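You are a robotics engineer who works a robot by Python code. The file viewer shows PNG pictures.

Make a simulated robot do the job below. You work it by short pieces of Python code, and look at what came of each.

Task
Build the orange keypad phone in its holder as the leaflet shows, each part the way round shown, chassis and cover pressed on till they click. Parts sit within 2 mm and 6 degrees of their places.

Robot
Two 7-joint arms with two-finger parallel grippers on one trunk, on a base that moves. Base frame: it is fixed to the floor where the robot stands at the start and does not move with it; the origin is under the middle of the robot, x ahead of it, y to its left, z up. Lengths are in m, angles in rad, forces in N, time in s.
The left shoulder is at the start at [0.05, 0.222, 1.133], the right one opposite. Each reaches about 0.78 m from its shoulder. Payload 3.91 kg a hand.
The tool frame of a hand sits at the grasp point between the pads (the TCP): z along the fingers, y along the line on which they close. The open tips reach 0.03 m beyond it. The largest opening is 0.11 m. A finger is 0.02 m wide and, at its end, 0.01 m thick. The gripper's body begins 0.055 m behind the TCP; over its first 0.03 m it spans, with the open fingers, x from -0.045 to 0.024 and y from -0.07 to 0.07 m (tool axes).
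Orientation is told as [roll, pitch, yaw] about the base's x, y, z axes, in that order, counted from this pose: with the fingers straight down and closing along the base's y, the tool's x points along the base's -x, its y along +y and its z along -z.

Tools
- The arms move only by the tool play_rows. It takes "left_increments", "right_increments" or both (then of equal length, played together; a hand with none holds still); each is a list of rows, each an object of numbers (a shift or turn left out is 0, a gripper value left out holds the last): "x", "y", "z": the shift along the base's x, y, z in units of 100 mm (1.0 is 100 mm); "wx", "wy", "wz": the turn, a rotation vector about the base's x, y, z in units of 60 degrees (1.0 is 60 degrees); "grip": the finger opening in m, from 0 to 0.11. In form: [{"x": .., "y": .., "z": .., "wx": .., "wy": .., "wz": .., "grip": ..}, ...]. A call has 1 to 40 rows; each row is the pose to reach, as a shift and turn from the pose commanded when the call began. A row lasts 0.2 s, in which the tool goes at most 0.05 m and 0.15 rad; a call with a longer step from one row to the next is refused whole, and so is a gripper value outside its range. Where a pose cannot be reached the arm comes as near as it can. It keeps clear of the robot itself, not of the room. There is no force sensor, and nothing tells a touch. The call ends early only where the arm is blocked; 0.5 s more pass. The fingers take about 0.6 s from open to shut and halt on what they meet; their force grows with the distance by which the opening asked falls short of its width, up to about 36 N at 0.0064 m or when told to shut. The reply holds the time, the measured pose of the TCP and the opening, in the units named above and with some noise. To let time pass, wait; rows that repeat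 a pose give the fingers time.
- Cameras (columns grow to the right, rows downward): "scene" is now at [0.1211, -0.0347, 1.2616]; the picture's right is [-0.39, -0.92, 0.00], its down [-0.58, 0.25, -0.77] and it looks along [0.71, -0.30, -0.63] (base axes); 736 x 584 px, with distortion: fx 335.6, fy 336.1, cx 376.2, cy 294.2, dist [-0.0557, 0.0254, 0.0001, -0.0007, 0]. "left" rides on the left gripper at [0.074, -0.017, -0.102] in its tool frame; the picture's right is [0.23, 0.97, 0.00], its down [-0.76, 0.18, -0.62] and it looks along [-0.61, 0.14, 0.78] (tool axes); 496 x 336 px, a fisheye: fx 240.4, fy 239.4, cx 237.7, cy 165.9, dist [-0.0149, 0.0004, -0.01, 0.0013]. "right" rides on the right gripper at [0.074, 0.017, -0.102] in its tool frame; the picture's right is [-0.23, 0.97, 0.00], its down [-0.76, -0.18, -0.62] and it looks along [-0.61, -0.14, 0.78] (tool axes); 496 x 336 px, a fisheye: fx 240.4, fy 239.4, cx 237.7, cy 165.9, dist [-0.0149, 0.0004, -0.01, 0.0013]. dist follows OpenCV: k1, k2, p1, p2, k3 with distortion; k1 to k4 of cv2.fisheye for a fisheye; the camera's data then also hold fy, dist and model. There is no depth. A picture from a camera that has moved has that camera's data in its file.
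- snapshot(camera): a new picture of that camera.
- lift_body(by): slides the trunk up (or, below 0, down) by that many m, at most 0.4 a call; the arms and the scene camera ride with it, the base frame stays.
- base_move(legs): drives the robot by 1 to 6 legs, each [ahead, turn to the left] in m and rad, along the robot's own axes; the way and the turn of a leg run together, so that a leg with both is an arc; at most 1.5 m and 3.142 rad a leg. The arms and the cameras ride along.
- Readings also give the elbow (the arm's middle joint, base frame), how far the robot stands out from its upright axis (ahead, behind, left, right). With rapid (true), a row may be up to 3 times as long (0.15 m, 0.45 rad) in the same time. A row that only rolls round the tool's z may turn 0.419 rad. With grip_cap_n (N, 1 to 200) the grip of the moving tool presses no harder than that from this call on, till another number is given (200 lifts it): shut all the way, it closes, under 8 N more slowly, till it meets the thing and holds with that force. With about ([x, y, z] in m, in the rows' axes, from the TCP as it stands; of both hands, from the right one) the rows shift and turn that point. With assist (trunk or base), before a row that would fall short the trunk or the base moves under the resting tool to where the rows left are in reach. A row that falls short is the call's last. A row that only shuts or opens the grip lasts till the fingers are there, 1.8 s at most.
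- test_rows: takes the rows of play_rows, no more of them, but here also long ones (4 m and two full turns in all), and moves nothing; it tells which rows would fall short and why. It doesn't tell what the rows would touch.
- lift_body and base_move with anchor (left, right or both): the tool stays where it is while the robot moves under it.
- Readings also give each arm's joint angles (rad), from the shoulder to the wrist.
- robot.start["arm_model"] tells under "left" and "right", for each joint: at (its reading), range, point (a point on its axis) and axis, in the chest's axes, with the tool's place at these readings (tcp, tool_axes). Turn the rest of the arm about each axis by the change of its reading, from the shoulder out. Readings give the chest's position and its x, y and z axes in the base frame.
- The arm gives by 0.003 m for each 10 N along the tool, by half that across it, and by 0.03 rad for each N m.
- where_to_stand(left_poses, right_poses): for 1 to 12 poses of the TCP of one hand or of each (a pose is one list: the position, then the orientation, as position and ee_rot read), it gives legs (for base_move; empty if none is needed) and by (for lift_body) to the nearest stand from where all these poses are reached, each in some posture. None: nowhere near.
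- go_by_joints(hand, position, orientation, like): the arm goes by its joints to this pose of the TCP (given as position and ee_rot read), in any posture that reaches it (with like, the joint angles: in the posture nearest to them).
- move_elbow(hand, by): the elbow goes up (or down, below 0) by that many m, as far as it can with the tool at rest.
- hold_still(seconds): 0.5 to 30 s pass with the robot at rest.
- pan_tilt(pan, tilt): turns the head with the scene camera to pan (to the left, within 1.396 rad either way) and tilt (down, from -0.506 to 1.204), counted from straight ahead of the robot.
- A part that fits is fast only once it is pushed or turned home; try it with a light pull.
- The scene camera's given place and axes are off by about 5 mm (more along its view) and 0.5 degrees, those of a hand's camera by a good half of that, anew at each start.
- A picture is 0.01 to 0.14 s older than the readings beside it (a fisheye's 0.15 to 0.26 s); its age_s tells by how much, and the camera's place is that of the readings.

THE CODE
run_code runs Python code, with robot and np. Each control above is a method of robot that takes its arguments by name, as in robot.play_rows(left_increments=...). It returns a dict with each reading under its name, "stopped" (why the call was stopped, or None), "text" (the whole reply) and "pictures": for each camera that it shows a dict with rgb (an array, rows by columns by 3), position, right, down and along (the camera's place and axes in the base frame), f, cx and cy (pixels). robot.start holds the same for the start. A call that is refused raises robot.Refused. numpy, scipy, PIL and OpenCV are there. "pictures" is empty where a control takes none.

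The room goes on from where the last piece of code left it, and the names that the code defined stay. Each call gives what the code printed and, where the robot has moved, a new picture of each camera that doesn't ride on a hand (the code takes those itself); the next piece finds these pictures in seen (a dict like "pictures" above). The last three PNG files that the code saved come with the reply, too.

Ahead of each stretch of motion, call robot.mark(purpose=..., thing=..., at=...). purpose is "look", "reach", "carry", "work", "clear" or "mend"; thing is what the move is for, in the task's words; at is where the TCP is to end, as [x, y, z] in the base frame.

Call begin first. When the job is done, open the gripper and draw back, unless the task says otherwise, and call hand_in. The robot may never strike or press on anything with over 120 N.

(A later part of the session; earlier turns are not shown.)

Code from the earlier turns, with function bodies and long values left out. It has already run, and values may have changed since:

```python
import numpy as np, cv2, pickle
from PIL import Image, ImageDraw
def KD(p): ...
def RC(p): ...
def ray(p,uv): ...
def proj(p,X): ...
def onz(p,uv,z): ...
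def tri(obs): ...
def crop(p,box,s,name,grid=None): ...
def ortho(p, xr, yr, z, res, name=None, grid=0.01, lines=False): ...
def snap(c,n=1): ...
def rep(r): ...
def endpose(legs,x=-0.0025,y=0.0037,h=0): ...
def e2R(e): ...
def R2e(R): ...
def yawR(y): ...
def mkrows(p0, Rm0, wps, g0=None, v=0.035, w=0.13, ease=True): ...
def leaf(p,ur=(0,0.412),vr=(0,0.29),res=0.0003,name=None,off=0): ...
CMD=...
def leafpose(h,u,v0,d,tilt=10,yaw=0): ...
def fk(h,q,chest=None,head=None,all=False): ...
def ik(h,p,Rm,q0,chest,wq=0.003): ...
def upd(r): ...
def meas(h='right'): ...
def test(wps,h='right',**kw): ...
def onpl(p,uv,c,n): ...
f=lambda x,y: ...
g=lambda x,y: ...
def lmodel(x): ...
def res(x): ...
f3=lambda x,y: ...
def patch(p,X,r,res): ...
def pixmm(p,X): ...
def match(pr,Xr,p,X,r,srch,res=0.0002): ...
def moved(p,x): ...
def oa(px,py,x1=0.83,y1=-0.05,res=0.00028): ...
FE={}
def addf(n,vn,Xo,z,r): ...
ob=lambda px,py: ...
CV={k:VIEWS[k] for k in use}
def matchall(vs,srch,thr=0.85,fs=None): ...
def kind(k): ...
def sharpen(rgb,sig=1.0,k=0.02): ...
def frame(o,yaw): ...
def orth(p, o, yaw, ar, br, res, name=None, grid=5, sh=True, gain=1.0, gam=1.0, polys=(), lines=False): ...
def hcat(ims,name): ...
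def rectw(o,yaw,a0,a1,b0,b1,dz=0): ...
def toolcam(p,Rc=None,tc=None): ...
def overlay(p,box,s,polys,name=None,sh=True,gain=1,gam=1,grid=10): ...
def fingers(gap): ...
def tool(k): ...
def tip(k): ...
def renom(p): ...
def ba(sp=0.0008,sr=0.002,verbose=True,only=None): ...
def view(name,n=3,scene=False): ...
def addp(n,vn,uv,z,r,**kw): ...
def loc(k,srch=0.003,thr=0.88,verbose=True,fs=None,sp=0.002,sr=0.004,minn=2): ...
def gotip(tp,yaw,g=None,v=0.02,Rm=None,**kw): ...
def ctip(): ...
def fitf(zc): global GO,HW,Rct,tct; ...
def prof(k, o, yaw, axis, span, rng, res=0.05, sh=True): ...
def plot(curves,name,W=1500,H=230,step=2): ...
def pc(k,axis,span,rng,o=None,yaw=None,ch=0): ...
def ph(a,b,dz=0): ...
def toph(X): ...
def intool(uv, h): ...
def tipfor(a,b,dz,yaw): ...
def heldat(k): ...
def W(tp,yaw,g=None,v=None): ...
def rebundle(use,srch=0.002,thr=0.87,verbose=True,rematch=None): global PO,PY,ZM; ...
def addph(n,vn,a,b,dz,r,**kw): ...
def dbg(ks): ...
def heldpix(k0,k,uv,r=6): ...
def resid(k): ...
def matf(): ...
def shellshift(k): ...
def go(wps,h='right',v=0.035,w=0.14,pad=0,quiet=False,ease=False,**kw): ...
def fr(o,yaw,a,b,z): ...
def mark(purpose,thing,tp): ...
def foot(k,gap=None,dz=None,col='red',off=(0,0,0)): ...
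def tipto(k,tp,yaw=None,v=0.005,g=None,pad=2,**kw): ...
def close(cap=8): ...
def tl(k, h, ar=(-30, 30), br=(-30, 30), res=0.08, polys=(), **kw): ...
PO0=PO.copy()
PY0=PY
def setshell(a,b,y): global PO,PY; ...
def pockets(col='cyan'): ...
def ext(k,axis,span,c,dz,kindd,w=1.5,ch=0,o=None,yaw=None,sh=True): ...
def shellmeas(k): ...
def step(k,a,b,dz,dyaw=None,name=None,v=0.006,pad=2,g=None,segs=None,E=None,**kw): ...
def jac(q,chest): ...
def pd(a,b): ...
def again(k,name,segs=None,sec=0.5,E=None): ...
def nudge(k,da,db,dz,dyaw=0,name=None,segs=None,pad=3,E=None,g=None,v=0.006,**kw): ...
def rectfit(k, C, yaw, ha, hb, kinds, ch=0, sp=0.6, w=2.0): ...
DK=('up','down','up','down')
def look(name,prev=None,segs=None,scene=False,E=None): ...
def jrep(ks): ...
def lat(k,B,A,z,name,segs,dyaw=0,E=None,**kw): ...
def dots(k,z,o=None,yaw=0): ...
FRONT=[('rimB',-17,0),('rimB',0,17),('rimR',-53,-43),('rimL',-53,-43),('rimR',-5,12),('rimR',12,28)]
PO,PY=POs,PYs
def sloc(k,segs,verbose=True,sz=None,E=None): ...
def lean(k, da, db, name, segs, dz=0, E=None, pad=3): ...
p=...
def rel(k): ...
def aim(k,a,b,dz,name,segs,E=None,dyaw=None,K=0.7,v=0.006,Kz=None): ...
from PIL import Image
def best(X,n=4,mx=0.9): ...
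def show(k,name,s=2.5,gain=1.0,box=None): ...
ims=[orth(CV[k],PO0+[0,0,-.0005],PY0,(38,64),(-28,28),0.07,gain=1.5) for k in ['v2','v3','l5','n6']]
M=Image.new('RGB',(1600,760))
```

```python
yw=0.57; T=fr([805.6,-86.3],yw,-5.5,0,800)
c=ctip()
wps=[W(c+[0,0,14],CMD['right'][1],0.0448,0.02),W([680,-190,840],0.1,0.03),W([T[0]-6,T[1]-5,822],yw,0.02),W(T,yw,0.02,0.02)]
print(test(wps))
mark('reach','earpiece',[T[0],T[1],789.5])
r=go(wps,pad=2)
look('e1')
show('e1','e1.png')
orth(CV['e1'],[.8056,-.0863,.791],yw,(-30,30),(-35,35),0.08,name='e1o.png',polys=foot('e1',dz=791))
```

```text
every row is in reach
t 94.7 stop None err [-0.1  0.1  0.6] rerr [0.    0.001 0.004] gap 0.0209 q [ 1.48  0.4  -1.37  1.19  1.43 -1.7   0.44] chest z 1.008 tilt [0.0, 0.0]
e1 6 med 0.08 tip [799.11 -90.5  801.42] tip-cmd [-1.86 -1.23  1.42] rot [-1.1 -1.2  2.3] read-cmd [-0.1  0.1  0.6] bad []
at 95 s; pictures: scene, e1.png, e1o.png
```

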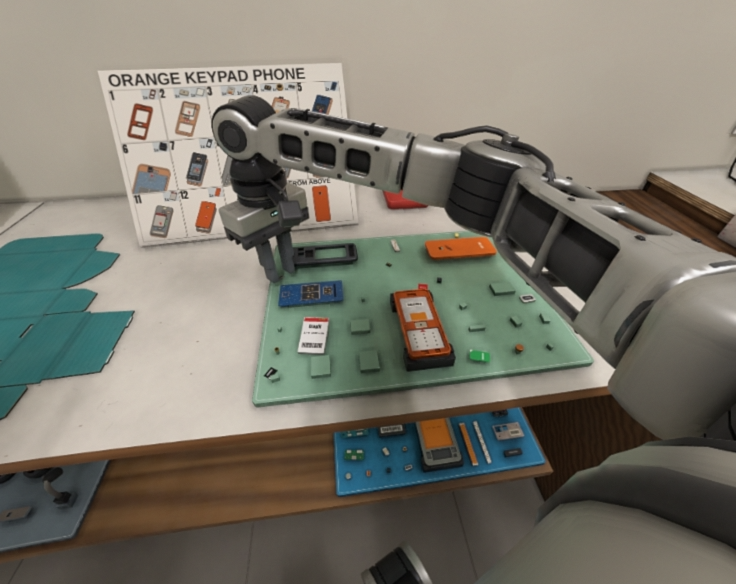

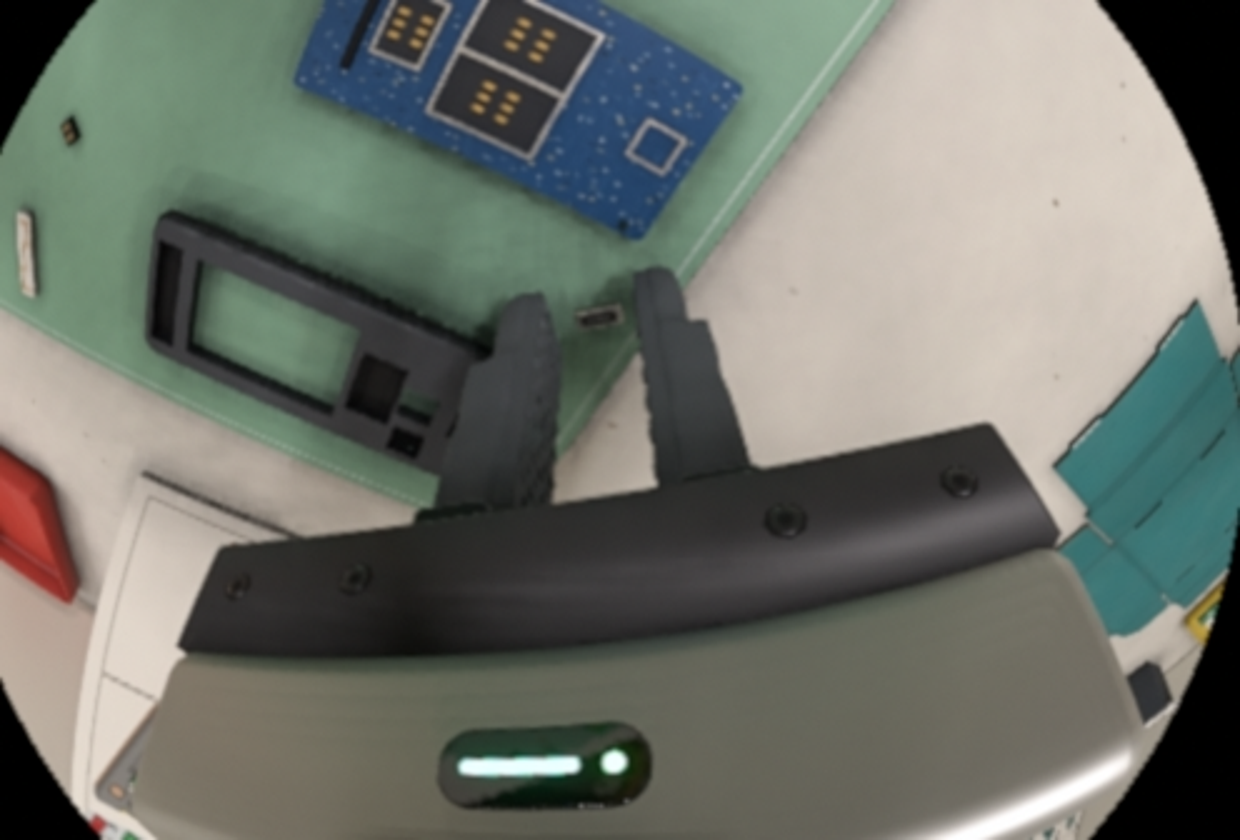

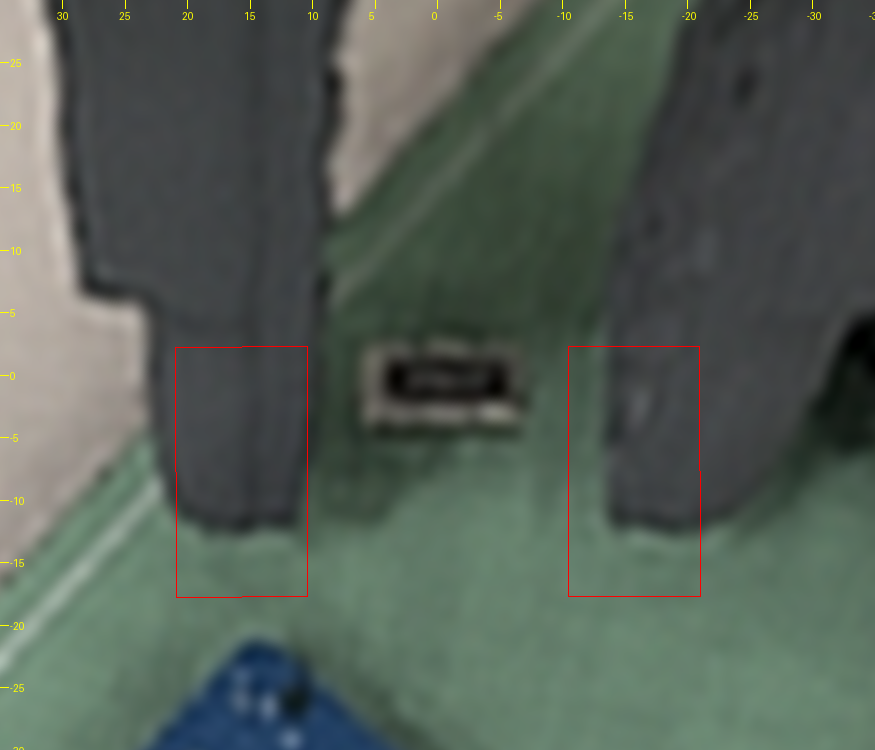

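```python
C,y_,ha,hb=rectfit('e1',[805.4,-86.7,791],yw,1.7,4.5,DK,ch=0,w=1.2)
orth(CV['e1'],C/1000,y_,(-8,8),(-10,10),0.025,name='e1o.png',gain=1.6,grid=1)
T=fr(C,y_,-5.5,0,789.6); print(T)
```

```text
e1 C [805.52 -87.12 791.  ] yaw 0.5606 size 3.51 9.69 {'+a': (1.74, 1.78), '-a': (-1.74, -1.76), '+b': (4.88, 4.82), '-b': (-4.8, -4.88)}
[800.86067142 -90.04131153 789.6       ]
at 95 s; pictures: e1o.png
```

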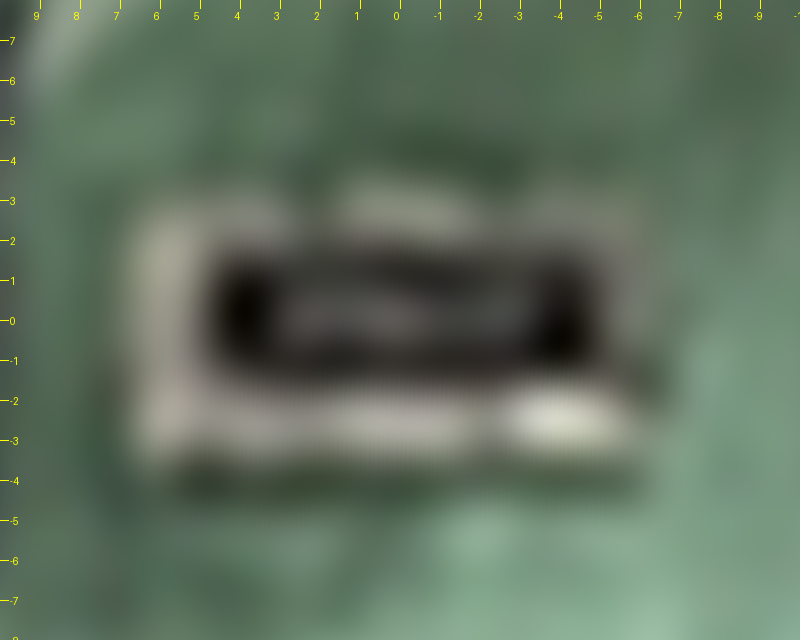

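```python
FE['usb']['gone']=True
tipto('e1',T,yaw=0.563,v=0.008,g=0.018,pad=2)
look('e2','e1')
orth(CV['e2'],C/1000,y_,(-20,15),(-25,25),0.06,name='e2o.png',polys=foot('e2'),gain=1.4)
```

```text
move [  1.75   0.46 -11.82]
t 95.6 stop None err [ 0.6 -0.1 -0.2] rerr [-0.    -0.004  0.003] gap 0.0177 q [ 1.46  0.39 -1.37  1.17  1.42 -1.68  0.44] chest z 1.0081 tilt [-0.0001, 0.0]
e2 6 med 0.12 tip [801.55 -90.17 789.55] tip-cmd [-1.17 -1.36  1.37] rot [-2.1  0.5  2.7] read-cmd [ 0.6 -0.1 -0.2] bad []
at 96 s; pictures: scene, e2o.png
```

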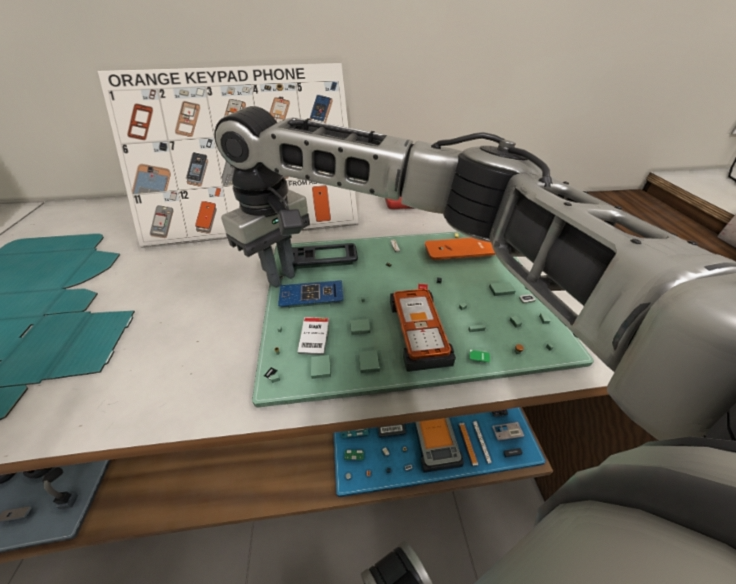

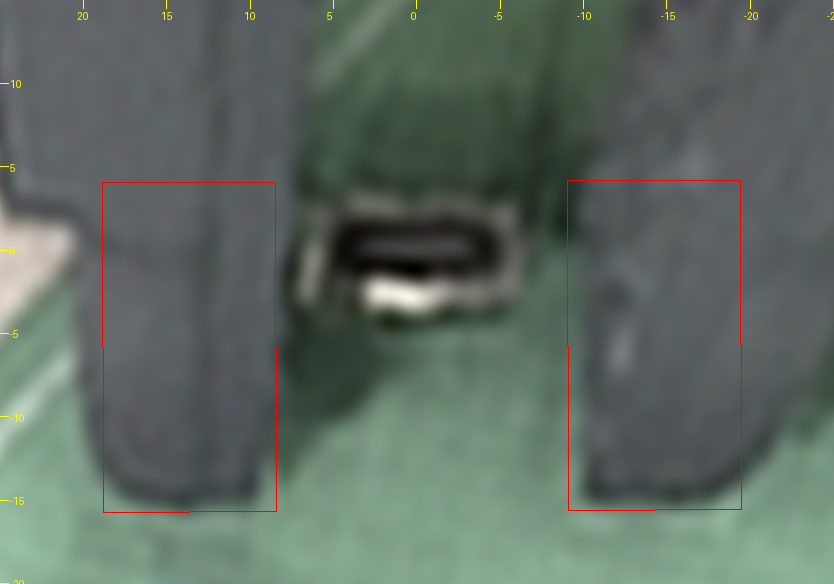

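```python
close(7)
look('e3','e2')
h=791-tip('e3')[2]*1000; print(h)
tl('e3',h,(-15,15),(-18,18),0.04,name='e3t.png',gain=1.4)
rectfit('e3_t',[5,0,h],0,1.75,4.85,DK,w=1.2)
```

```text
t 96.4 stop None err [ 0.5  0.  -0.2] rerr [-0.001 -0.002  0.003] gap 0.0121 q [ 1.46  0.39 -1.37  1.17  1.42 -1.68  0.44] chest z 1.008 tilt [0.0, 0.0]
e3 7 med 0.12 tip [801.48 -90.02 789.45] tip-cmd [-1.24 -1.21  1.27] rot [-1.6  0.3  2.8] read-cmd [ 0.5  0.  -0.2] bad ['c_led']
1.5500561156063668
e3_t C [ 5.39 -0.26  1.55] yaw -0.0412 size 3.81 9.94 {'+a': (2.0, 1.84), '-a': (-1.87, -1.91), '+b': (5.08, 4.84), '-b': (-4.86, -5.1)}
at 96 s; pictures: scene, e3t.png
```

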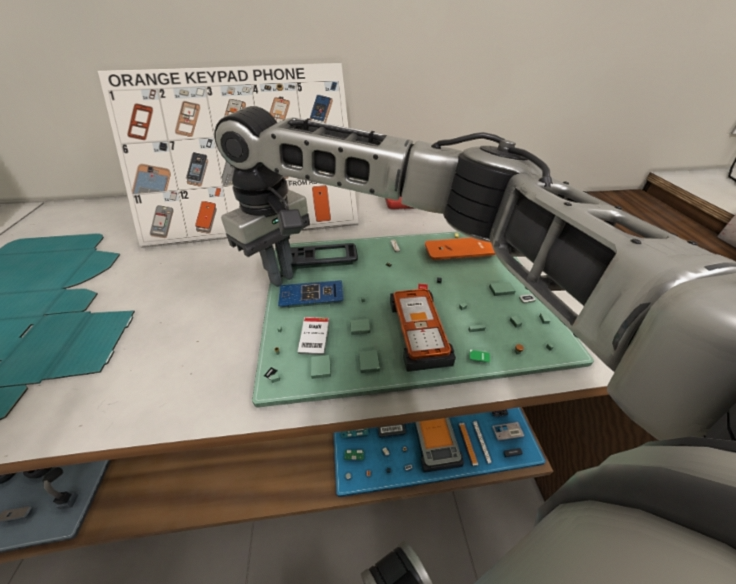

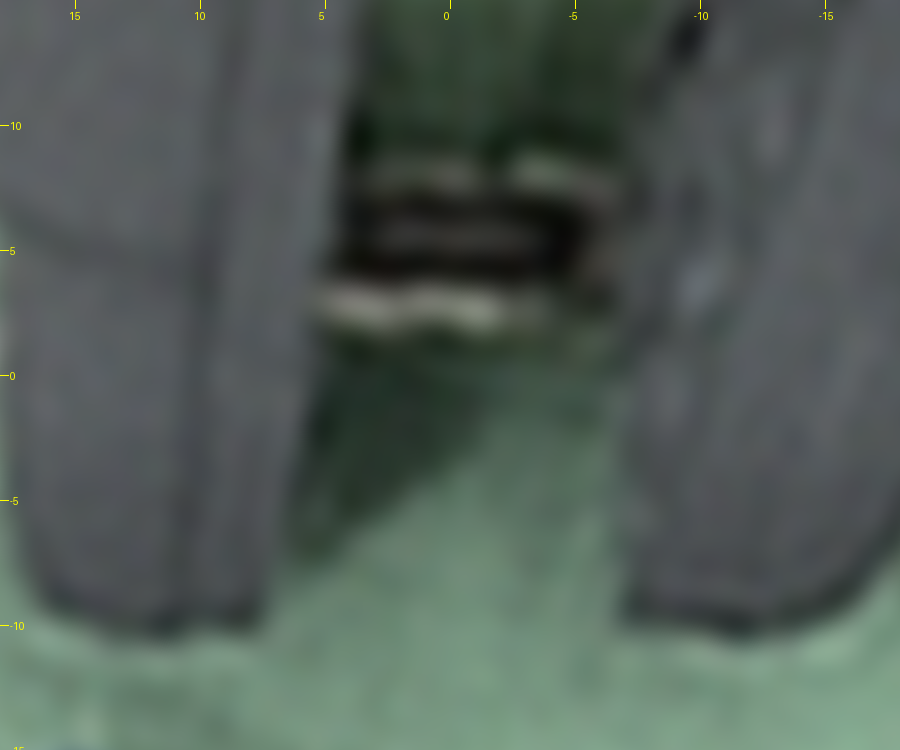

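```python
HELD=np.array([-5.3,0,-1.4])
T=tipfor(50.5,0,4.6,PY)-np.array([-0.6,0.7,0]); c=ctip()
wps=[W(c+[0,0,22],CMD['right'][1],None,0.02),W([770,-125,832],0.35),W(T+[8,6,14],PY),W(T,PY,None,0.012)]
print(test(wps))
mark('carry','earpiece',tipfor(50.5,0,0,PY))
go(wps,pad=3)
TOPF=[('rimB',-17,0),('rimB',0,17),('rimR',-50,-30),('rimR',-30,-5),('rimR',-5,18),('rimR',18,33),('rimL',-50,-30),('rimL',-30,-5),('rimL',-5,18),('rimL',18,33)]
look('e4',None,TOPF)
show('e4','e4.png')
orth(CV['e4'],PO+[0,0,-.0005],PY,(15,65),(-32,32),0.07,name='e4o.png',gain=1.4,polys=[(rectw(PO,PY,47.4,53.6,-6.7,6.7,-0.5),'cyan')]+foot('e4'))
```

```text
every row is in reach
t 99.3 stop None err [ 0.5  0.1 -1.3] rerr [0.001 0.004 0.001] gap 0.0121 q [ 1.37  1.13 -1.24  2.01  1.56 -1.74  1.29] chest z 1.008 tilt [0.0, 0.0]
e4 9 med 0.27 tip [ 679.67 -266.56  815.1 ] tip-cmd [-0.39 -0.06  0.86] rot [ 0.2  2.1 -0.7] read-cmd [ 0.5  0.1 -1.3] bad []
shell shift [0.34 0.73 0.22] 0.002 res rimR:0.00 rimR:0.00 rimR:0.00 rimR:-0.00 rimL:0.01 rimL:-0.03 rimL:0.02
HELD at [50.84 -1.03  6.87] 5.48 [-0.0001  0.0021 -0.001 ]
at 99 s; pictures: scene, e4.png, e4o.png
```

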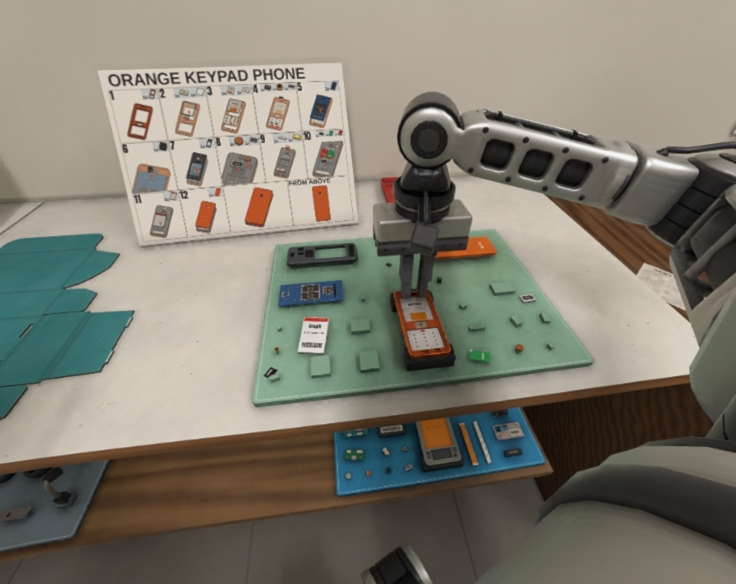

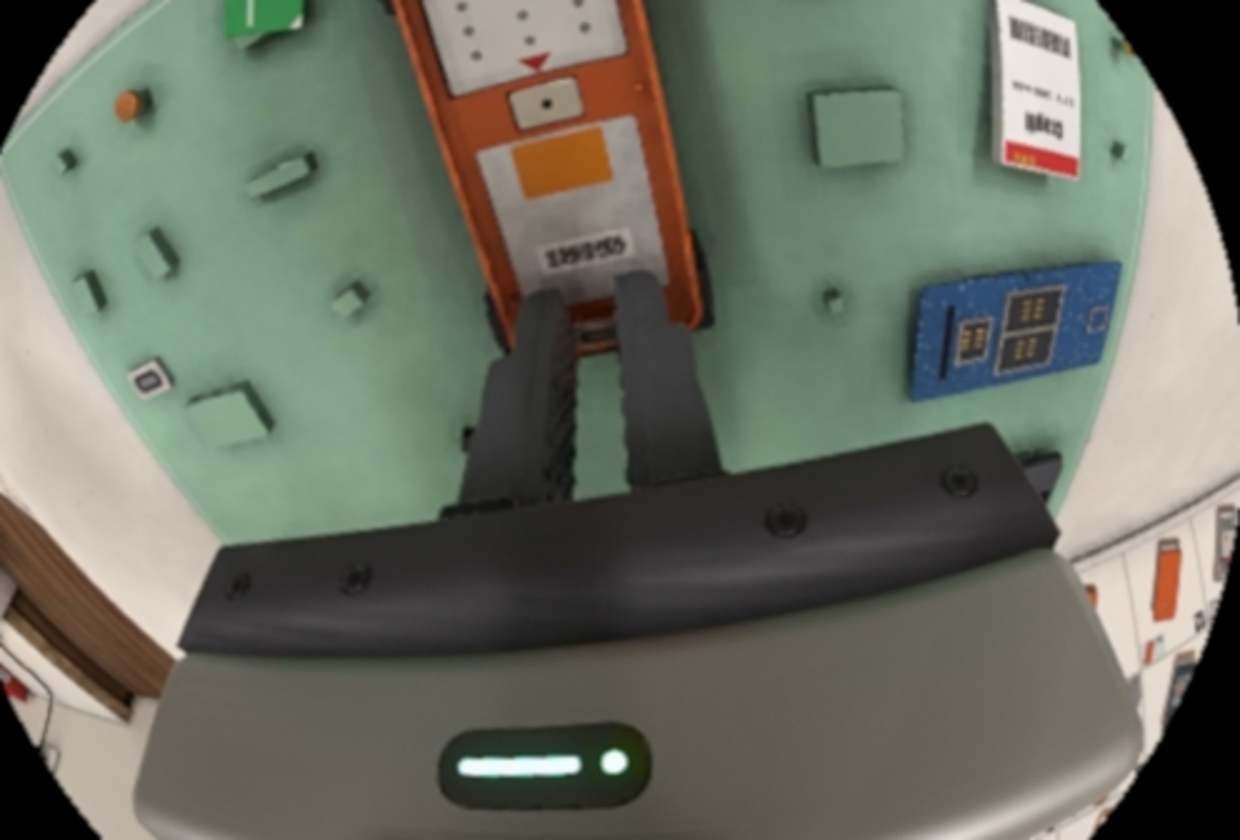

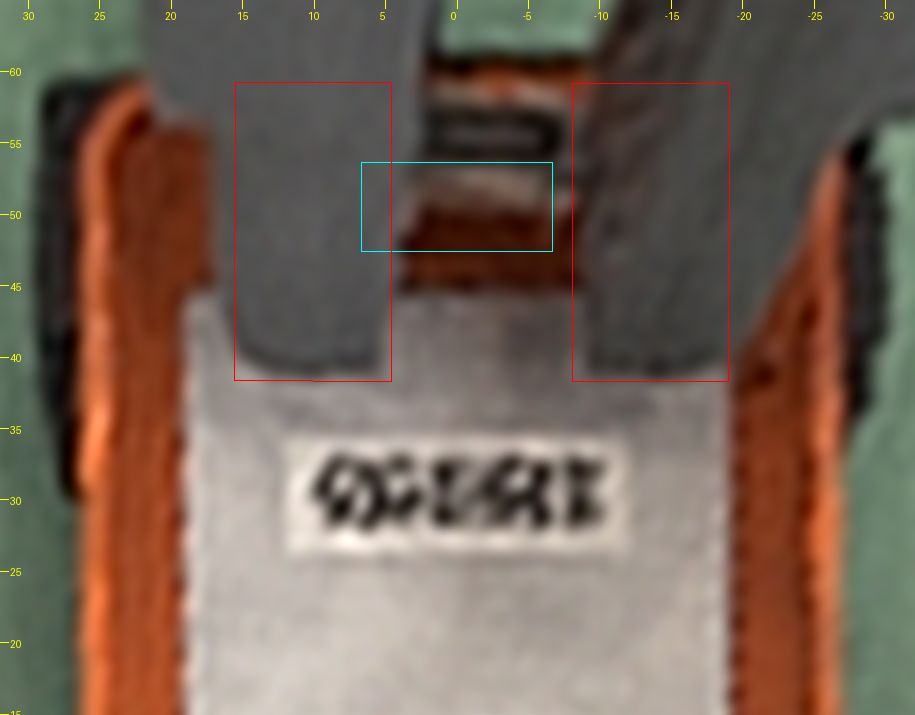

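```python
def edges(k,o=None,yaw=None):
    out={}
    out['kT']=ext(k,'a',(-19,-6),-16.3,-1.6,'down',ch=2,o=o,yaw=yaw)
    out['kT2']=ext(k,'a',(6,19),-16.3,-1.6,'down',ch=2,o=o,yaw=yaw)
    out['dB']=ext(k,'a',(11,18),-1.5,-0.85,'up',ch=2,o=o,yaw=yaw)
    out['dB2']=ext(k,'a',(-18,-11),-1.5,-0.85,'up',ch=2,o=o,yaw=yaw)
    out['tab']=ext(k,'a',(-8,8),12,-0.85,'up',ch=2,w=3,o=o,yaw=yaw)
    out['dot_a']=ext(k,'a',(-.6,.6),-8.9,-0.5,'min',ch=2,o=o,yaw=yaw)
    out['dot_b']=ext(k,'b',(-9.5,-8.3),0,-0.5,'min',ch=2,o=o,yaw=yaw)
    out['dT']=ext(k,'a',(-6,2),44.5,-0.85,'down',ch=2,o=o,yaw=yaw)
    return out
PO_e4,PY_e4=PO.copy(),PY
print('e4',edges('e4'))
sloc('k13',FRONT[:4]); print('k13',edges('k13'))
sloc('k12',FRONT[:4]); print('k12',edges('k12'))
PO,PY=PO_e4.copy(),PY_e4
s,a=prof('e4',PO+[0,0,-.0005],PY,'a',(-5,1),(42,62),0.25,sh=True)
print(np.c_[s,a].round(1))
tl('e4',1.4,(-15,15),(-18,18),0.04,name='e3t.png',gain=1.6)
rectfit('e4_t',[5.3,0,1.4],0,1.75,4.85,DK,w=1.2)
```

```text
e4 {'kT': -16.24, 'kT2': -16.28, 'dB': -1.38, 'dB2': -1.48, 'tab': 13.52, 'dot_a': -8.54, 'dot_b': 0.24, 'dT': 44.64}
shell shift [0.34 0.36 0.28] 0.0005 res rimB:-0.00 rimB:0.00 rimR:-0.03 rimL:0.02
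k13 {'kT': -16.4, 'kT2': -16.44, 'dB': -1.42, 'dB2': -1.48, 'tab': 13.7, 'dot_a': -8.88, 'dot_b': 0.44, 'dT': 45.16}
shell shift [0.31 0.41 0.25] 0.0004 res rimB:-0.00 rimB:0.00 rimR:0.01 rimL:-0.01
k12 {'kT': -15.82, 'kT2': -15.32, 'dB': -1.4, 'dB2': -1.5, 'tab': 13.72, 'dot_a': -8.88, 'dot_b': 0.22, 'dT': 45.2}
[[42.  70.2 61.2 58.1]
 [42.2 69.9 60.6 57.1]
 [42.5 70.1 60.4 56.8]
 [42.8 70.8 60.9 57.2]
 [43.  71.7 61.7 58.2]
 [43.2 72.2 62.1 58.8]
 [43.5 71.5 61.2 58.1]
 [43.8 68.9 58.  54.8]
 [44.  64.2 52.3 48.7]
 [44.2 57.8 44.3 40.1]
 [44.5 50.9 35.  30. ]
 [44.8 45.  26.3 20.4]
 [45.  41.2 19.5 12.7]
 [45.2 40.3 15.6  7.8]
 [45.5 42.  14.6  5.9]
 [45.8 45.1 15.7  6.2]
 [46.  48.3 17.7  7.4]
 [46.2 50.3 19.1  8.3]
 [46.5 50.6 19.4  8.3]
 [46.8 49.4 18.4  7.2]
 [47.  47.4 16.8  5.8]
 [47.2 45.4 15.3  4.6]
 [47.5 44.2 14.5  4. ]
 [47.8 43.9 14.4  4.2]
 [48.  43.9 14.6  4.5]
 [48.2 43.6 14.3  4.2]
 [48.5 42.5 13.2  3.2]
 [48.8 40.6 11.5  1.6]
 [49.  38.5  9.9  0.3]
 [49.2 37.2  9.4  0.3]
 [49.5 37.6 11.   2.3]
 [49.8 40.3 15.1  6.8]
 [50.  45.  21.4 13.2]
 [50.2 50.8 28.6 20.5]
 [50.5 56.7 35.9 27.7]
 [50.8 62.  42.3 34.1]
 [51.  66.2 47.5 39.3]
 [51.2 69.5 51.7 43.5]
 [51.5 72.1 55.3 47.2]
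 [51.8 74.5 58.8 50.8]
 [52.  76.8 62.1 54.4]
 [52.2 78.4 64.7 57.5]
 [52.5 78.1 65.5 58.8]
 [52.8 74.9 63.3 57.3]
 [53.  68.3 57.7 52.4]
 [53.2 58.5 49.  44.4]
 [53.5 47.2 38.7 34.8]
 [53.8 36.3 28.9 25.6]
 [54.  28.3 21.8 19. ]
 [54.2 24.8 19.  16.6]
 [54.5 25.9 20.5 18.5]
 [54.8 30.5 25.4 23.6]
 [55.  36.4 31.4 29.7]
 [55.2 41.1 36.1 34.6]
 [55.5 42.7 37.9 36.3]
 [55.8 40.6 35.9 34.2]
 [56.  35.8 31.1 29.3]
 [56.2 30.4 25.7 23.5]
 [56.5 26.8 21.7 19.1]
 [56.8 26.7 21.  17.6]
 [57.  30.9 24.  19.7]
 [57.2 39.3 30.4 25.1]
 [57.5 50.6 39.  32.5]
 [57.8 63.  48.  40.3]
 [58.  74.9 56.  46.8]
 [58.2 84.3 61.2 50.6]
 [58.5 90.  62.9 50.8]
 [58.8 91.3 60.8 47.5]
 [59.  88.1 55.2 41.1]
 [59.2 80.6 46.6 32.2]
 [59.5 69.5 36.  22. ]
 [59.8 56.4 25.1 11.8]
 [60.  43.3 15.9  3.6]
 [60.2 32.6 10.3 -0.9]
 [60.5 26.1  9.9 -0.3]
 [60.8 25.  15.1  5.7]
 [61.  29.  25.5 16.4]
 [61.2 37.4 39.4 30.3]
 [61.5 47.9 54.6 45. ]
 [61.8 58.7 68.9 58.8]]
e4_t C [ 5.68 -0.44  1.4 ] yaw -0.0409 size 3.94 9.27 {'+a': (1.99, 1.93), '-a': (-1.97, -1.99), '+b': (4.55, 4.67), '-b': (-4.55, -4.77)}
at 99 s; pictures: e3t.png
```

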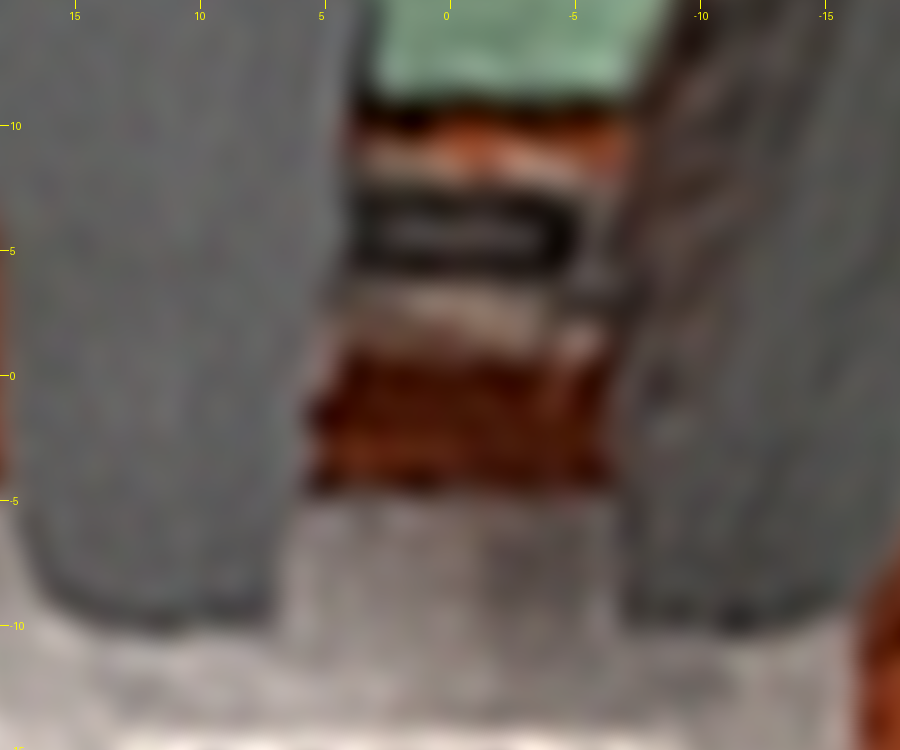

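```python
ALL=[('rimB',-17,0),('rimB',0,17),('rimT',-17,0),('rimT',0,17),('rimR',-50,-25),('rimR',-25,10),('rimR',10,45),('rimL',-50,-25),('rimL',-25,10),('rimL',10,45)]
import matplotlib; matplotlib.use('Agg'); import matplotlib.pyplot as plt
fig,ax=plt.subplots(2,1,figsize=(12,9))
for k in ['v2','v3']:
    sloc(k,ALL)
    print(k,toph(CV[k]['position']*1000))
    s,a=prof(k,PO+[0,0,-.0005],PY,'a',(-4,4),(40,62),0.05,sh=True); ax[0].plot(s,a[:,0],label=k)
    s,a=prof(k,PO+[0,0,-.0005],PY,'a',(9,14),(40,62),0.05,sh=True); ax[0].plot(s,a[:,0],'--',label=k)
    s,a=prof(k,PO+[0,0,-.0005],PY,'b',(48.5,51),(-12,12),0.05,sh=True); ax[1].plot(s,a[:,0],label=k)
PO,PY=PO_e4.copy(),PY_e4
for x in ax: x.grid(); x.legend()
ax[0].set_xticks(range(40,63)); ax[1].set_xticks(range(-12,13)); plt.savefig('pl.png'); plt.close()
```

```text
Traceback (most recent call last):
  File "code116", line 2, in <module>
    import matplotlib; matplotlib.use('Agg'); import matplotlib.pyplot as plt
    ^^^^^^^^^^^^^^^^^
ModuleNotFoundError: No module named 'matplotlib'
at 99 s; pictures: none, as the robot has not moved
```

```python
def plot(curves,name=None,W_=1100,H_=380):
    x0=min(c[0].min() for c in curves); x1=max(c[0].max() for c in curves); y0=min(c[1].min() for c in curves); y1=max(c[1].max() for c in curves)
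    im=Image.new('RGB',(W_,H_),'white'); d=ImageDraw.Draw(im); X=lambda x:(x-x0)/(x1-x0)*(W_-20)+10; Y=lambda y:H_-20-(y-y0)/(y1-y0+1e-9)*(H_-30)
    for t in range(int(np.ceil(x0)),int(x1)+1): d.line([(X(t),0),(X(t),H_-15)],fill=(220,220,220)); d.text((X(t)-6,H_-13),str(t),fill='black')
    for c,col in zip(curves,['red','orange','blue','cyan','green','black','magenta','gray']): d.line([(X(x),Y(y)) for x,y in zip(*c)],fill=col,width=2)
    d.text((2,2),f'{y1:.0f}',fill='black'); d.text((2,H_-30),f'{y0:.0f}',fill='black')
    if name: im.save(name)
    return im
def vcat(ims,name):
    M=Image.new('RGB',(max(i.width for i in ims),sum(i.height for i in ims))); y=0
    for i in ims: M.paste(i,(0,y)); y+=i.height
    M.save(name)
A=[];B=[]
for k in ['v2','v3']:
    sloc(k,ALL)
    print(k,toph(CV[k]['position']*1000))
    s,a=prof(k,PO+[0,0,-.0005],PY,'a',(-4,4),(40,62),0.05,sh=True); A.append((s,a[:,0]))
    s,a=prof(k,PO+[0,0,-.0005],PY,'a',(9,14),(40,62),0.05,sh=True); A.append((s,a[:,0]))
    s,a=prof(k,PO+[0,0,-.0005],PY,'b',(48.5,51),(-12,12),0.05,sh=True); B.append((s,a[:,0]))
PO,PY=PO_e4.copy(),PY_e4
vcat([plot(A),plot(B)],'pl.png')
```

```text
shell shift [-0.15  0.08  0.33] 0.0025 res rimT:-0.01 rimT:0.01 rimR:-0.03 rimR:-0.02 rimL:0.03 rimL:0.02
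v2 [  4.91402553  43.51933889 168.84498069]
shell shift [-0.03  0.07  0.04] 0.0019 res rimB:-0.06 rimB:0.38 rimT:-0.00 rimT:-0.06 rimR:-0.03 rimR:-0.02 rimR:0.06 rimL:0.03 rimL:-0.01 rimL:-0.03
v3 [-57.58582145   1.75619053 162.79198017]
at 99 s; pictures: pl.png
```

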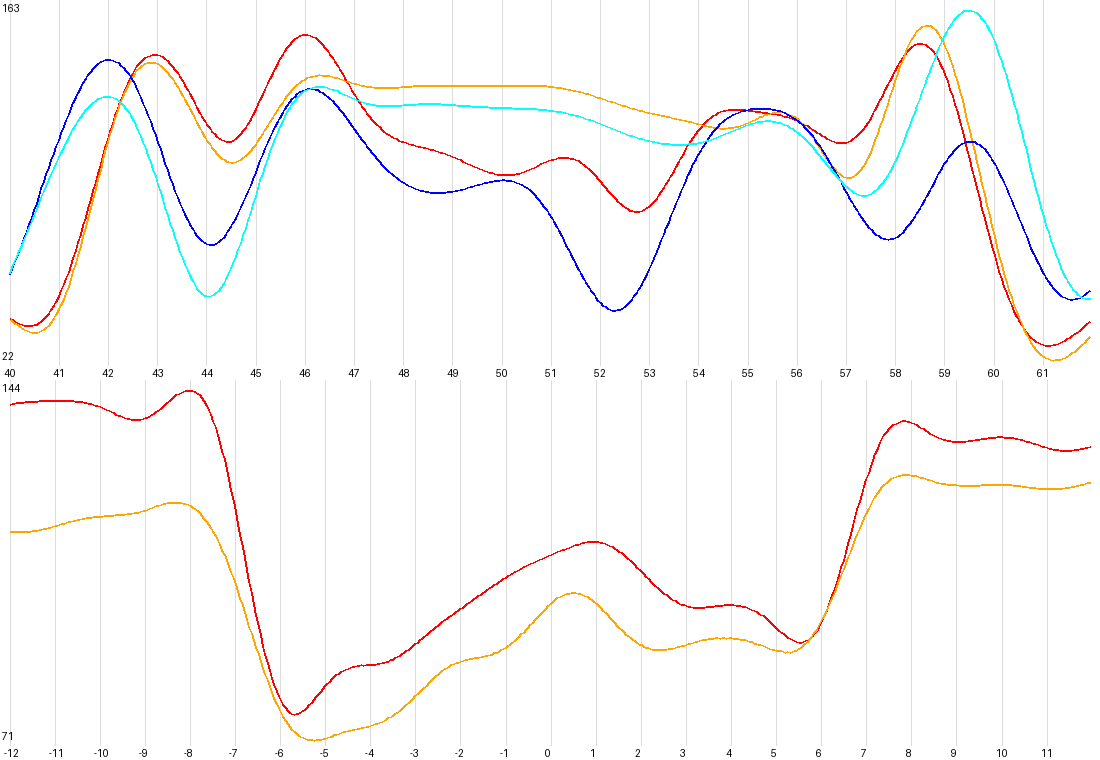

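```python
HELD=np.array([-4.9,0,-1.4]); TOPF=TOPF[2:]
sloc('e4',TOPF); SER=['e4']; rel('e4')
aim('e4',50.3,0,1.3,'e5',TOPF)
print(edges('e5'))
orth(CV['e5'],PO+[0,0,-.0005],PY,(30,65),(-28,28),0.06,name='e4o.png',gain=1.8,polys=[(rectw(PO,PY,47.1,53.5,-6.7,6.7,-0.5),'cyan')])
```

```text
shell shift [0.34 0.73 0.22] 0.0025 res rimR:-0.02 rimR:0.02 rimR:0.00 rimR:0.00 rimL:0.03 rimL:-0.05 rimL:0.01
aim [-0.14  1.06 -4.19]
e5 11 med 0.25 tip [ 679.9  -265.64  810.91] tip-cmd [-0.21 -0.2   0.86] rot [1.2 2.1 1.4] read-cmd [ 0.8  0.3 -0.1] bad ['bat_r']
shell shift [0.34 0.52 0.25] 0.0028 res rimR:-0.02 rimR:0.02 rimR:-0.04 rimR:0.02 rimL:0.03 rimL:-0.02 rimL:0.00
HELD at [50.51  0.09  2.65] 1.26 [0.0008 0.0023 0.0003]
tilt [0.0, 0.0] 100.2
{'kT': -16.26, 'kT2': -16.3, 'dB': -1.42, 'dB2': -1.46, 'tab': 13.52, 'dot_a': -8.52, 'dot_b': 0.28, 'dT': 44.62}
at 100 s; pictures: scene, e4o.png
```

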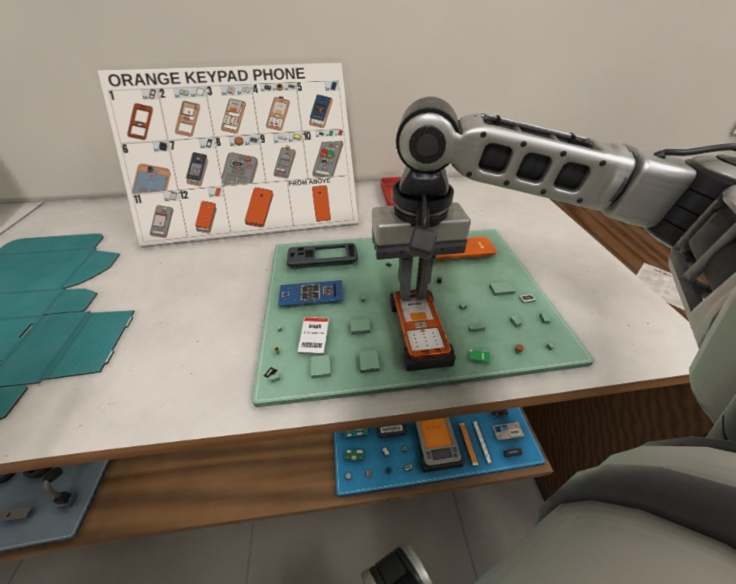

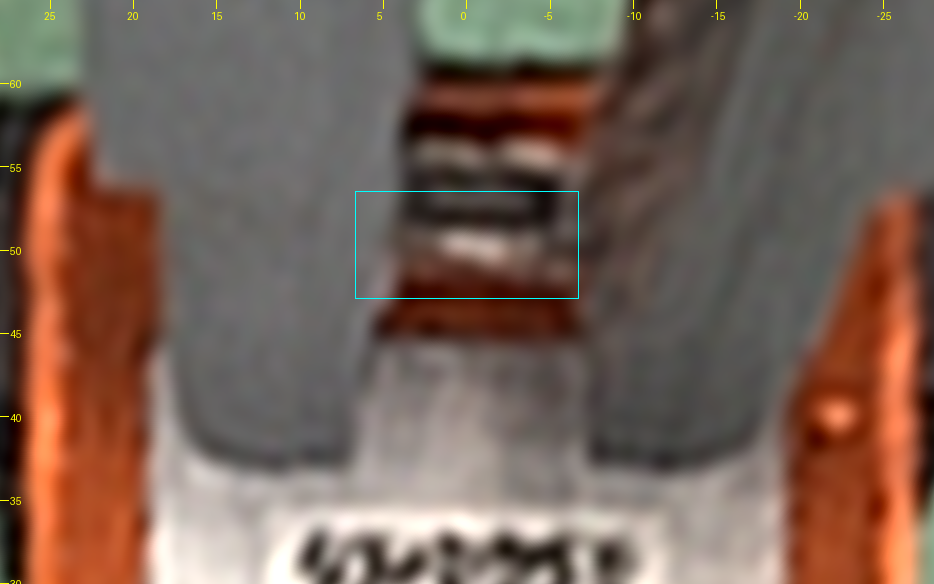

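```python
nudge('e5',0,0,-1.08,name='e6',segs=TOPF,pad=2)
orth(CV['e6'],PO+[0,0,-.0005],PY,(30,65),(-28,28),0.06,name='e4o.png',gain=1.8,polys=[(rectw(PO,PY,47.1,53.5,-6.7,6.7,-0.5),'cyan')])
rectfit('e6_t' if tl('e6',1.4) else 0,[5.6,0,1.4],0,1.75,4.85,DK,w=1.2)
```

```text
t 100.9 stop None err [2.2 0.8 0.7] rerr [0.001 0.004 0.001] gap 0.0121 q [ 1.36  1.12 -1.25  2.01  1.55 -1.73  1.29] chest z 1.008 tilt [0.0, 0.0]
e6 11 med 0.24 tip [ 680.12 -264.76  809.78] tip-cmd [0.01 0.68 0.81] rot [1.2 1.7 0.8] read-cmd [2.2 0.8 0.7] bad ['bat_r']
shell shift [0.34 0.52 0.22] 0.0018 res rimR:-0.02 rimR:0.01 rimR:0.02 rimR:-0.01 rimL:0.01 rimL:-0.02 rimL:-0.01
HELD at [50.57  1.05  1.55] 0.16 [0.0009 0.0019 0.0007]
e6_t C [ 5.6  -0.43  1.4 ] yaw -0.0494 size 3.77 9.31 {'+a': (1.93, 1.87), '-a': (-1.89, -1.85), '+b': (4.7, 4.6), '-b': (-4.58, -4.74)}
at 101 s; pictures: scene, e4o.png
```

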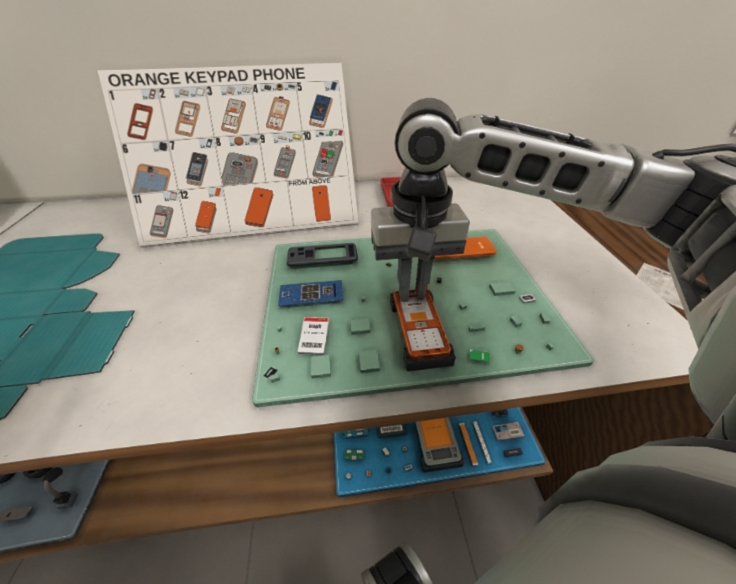

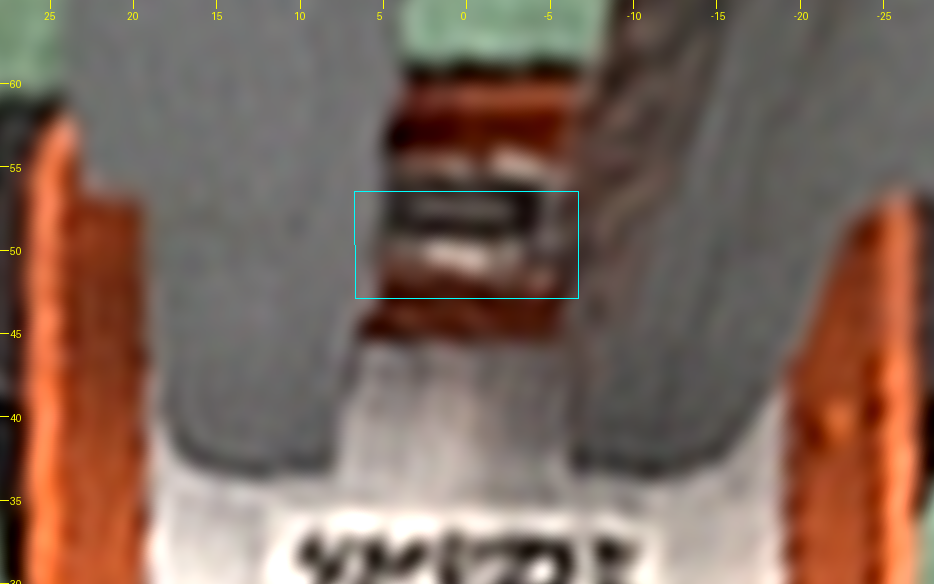

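```python
lat('e6',0,-1.08,0,'e7',TOPF)
orth(CV['e7'],PO+[0,0,-.0005],PY,(30,65),(-28,28),0.06,name='e4o.png',gain=1.8,polys=[(rectw(PO,PY,47.1,53.5,-6.7,6.7,-0.5),'cyan')])
```

```text
t 101.8 stop None err [ 0.1  1.6 -0.9] rerr [0.001 0.004 0.001] gap 0.0121 q [ 1.36  1.12 -1.25  2.02  1.55 -1.73  1.29] chest z 1.008 tilt [0.0, 0.0]
e7 11 med 0.22 tip [ 678.86 -265.46  809.74] tip-cmd [-0.9   1.    0.76] rot [1.2 1.6 0.7] read-cmd [ 0.1  1.6 -0.9] bad []
shell shift [0.34 0.52 0.22] 0.0017 res rimR:-0.02 rimR:0.03 rimR:-0.03 rimR:0.02 rimL:0.03 rimL:-0.04 rimL:0.01
HELD at [49.45  0.14  1.51] 0.12 [0.0009 0.0018 0.0008]
  moved B,A,z [-0.96 -1.08 -0.04]
at 102 s; pictures: scene, e4o.png
```

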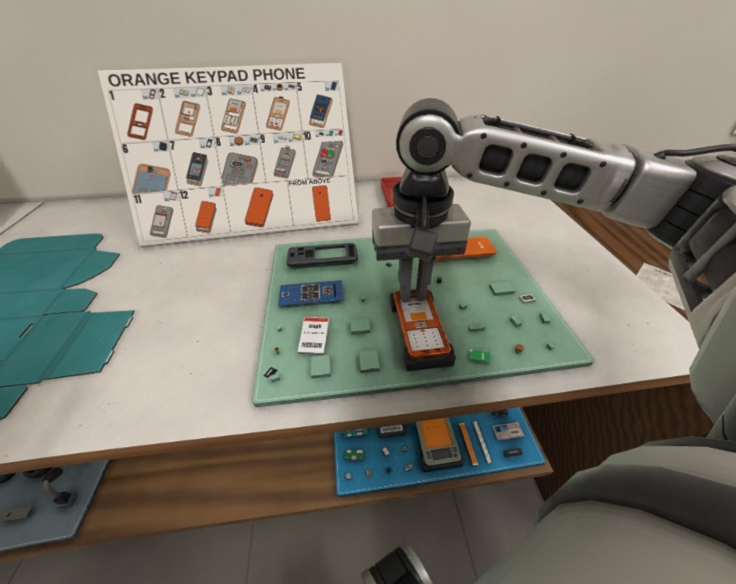

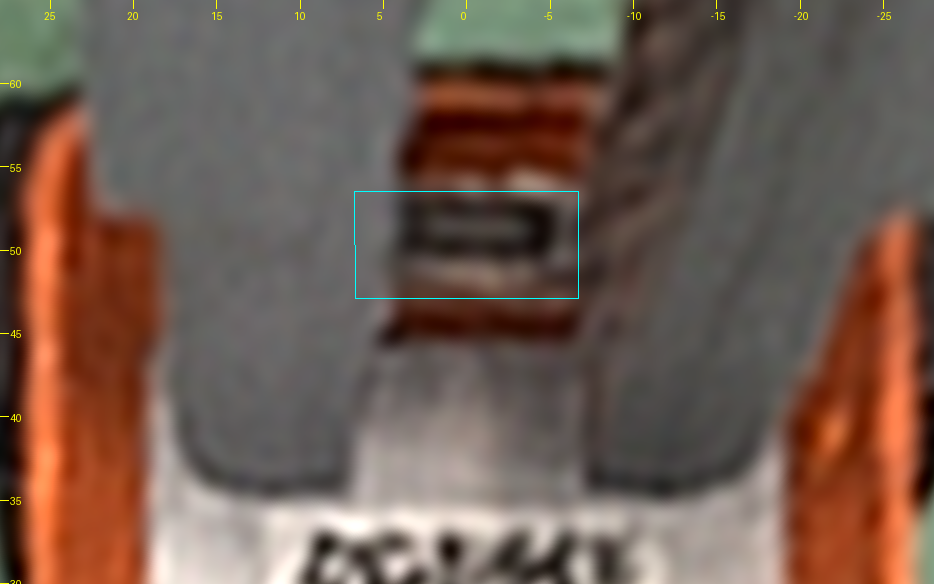

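```python
lat('e7',1.08,0,0,'e8',TOPF)
orth(CV['e8'],PO+[0,0,-.0005],PY,(30,65),(-28,28),0.06,name='e4o.png',gain=1.8,polys=[(rectw(PO,PY,47.1,53.5,-6.7,6.7,-0.5),'cyan')])
```

```text
t 102.7 stop None err [-0.9  1.3 -0.2] rerr [0.001 0.004 0.002] gap 0.0121 q [ 1.36  1.12 -1.25  2.01  1.55 -1.73  1.29] chest z 1.008 tilt [0.0, 0.0]
e8 11 med 0.28 tip [ 679.87 -265.73  809.74] tip-cmd [-0.91  1.08  0.77] rot [1.3 2.5 1. ] read-cmd [-0.9  1.3 -0.2] bad []
shell shift [0.34 0.55 0.21] 0.0036 res rimR:0.01 rimR:0.04 rimR:-0.04 rimR:-0.00 rimL:-1.00 rimL:0.04 rimL:0.02 rimL:-0.01
HELD at [50.49 -0.07  1.52] 0.13 [ 0.0009  0.0027 -0.0009]
  moved B,A,z [1.03 0.08 0.01]
at 103 s; pictures: scene, e4o.png
```

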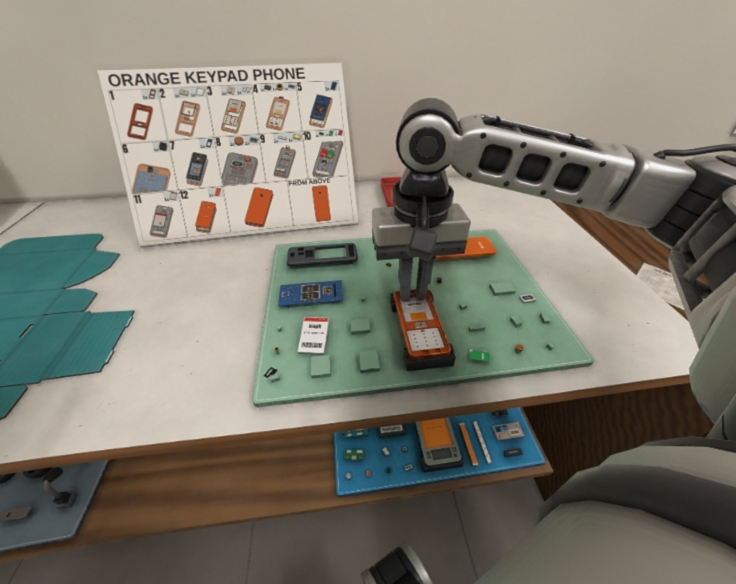

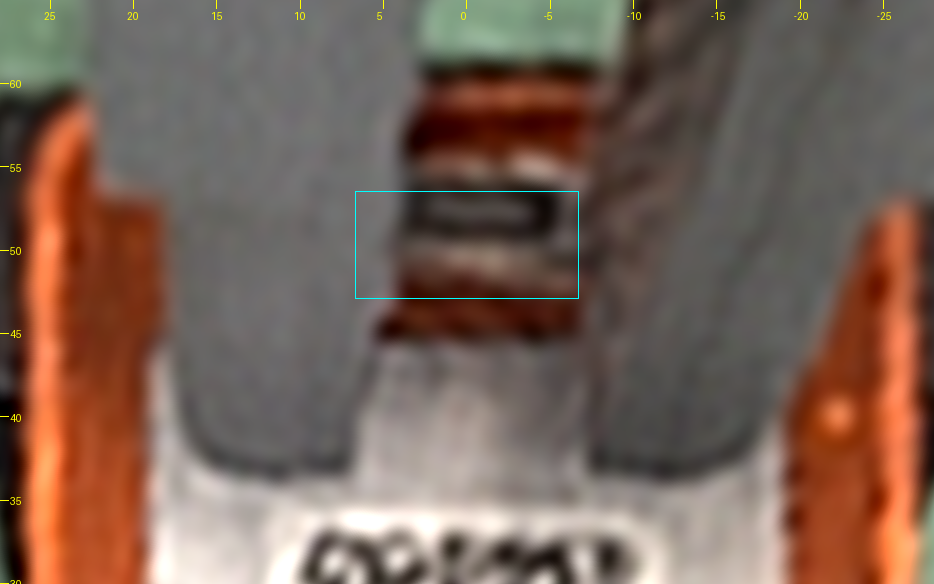

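```python
mark('clear','earpiece',ctip())
go([W(ctip(),CMD['right'][1],0.017)],pad=1)
look('e9','e8',TOPF)
orth(CV['e9'],PO+[0,0,-.0005],PY,(30,65),(-28,28),0.06,name='e4o.png',gain=1.8,polys=[(rectw(PO,PY,47.1,53.5,-6.7,6.7,-0.5),'cyan')])
```

```text
t 103.5 stop None err [-0.9  1.3 -0.2] rerr [0.001 0.004 0.002] gap 0.0173 q [ 1.36  1.12 -1.25  2.01  1.55 -1.73  1.29] chest z 1.008 tilt [0.0, 0.0]
e9 11 med 0.27 tip [ 679.85 -265.71  809.74] tip-cmd [-0.93  1.1   0.77] rot [1.3 2.6 1.1] read-cmd [-0.9  1.3 -0.2] bad []
shell shift [0.34 0.56 0.26] 0.0031 res rimR:-0.02 rimR:0.03 rimR:-0.04 rimR:-0.00 rimL:0.01 rimL:0.00 rimL:0.01
HELD at [50.46 -0.04  1.47] 0.08 [ 0.0009  0.0028 -0.0002]
at 104 s; pictures: scene, e4o.png
```

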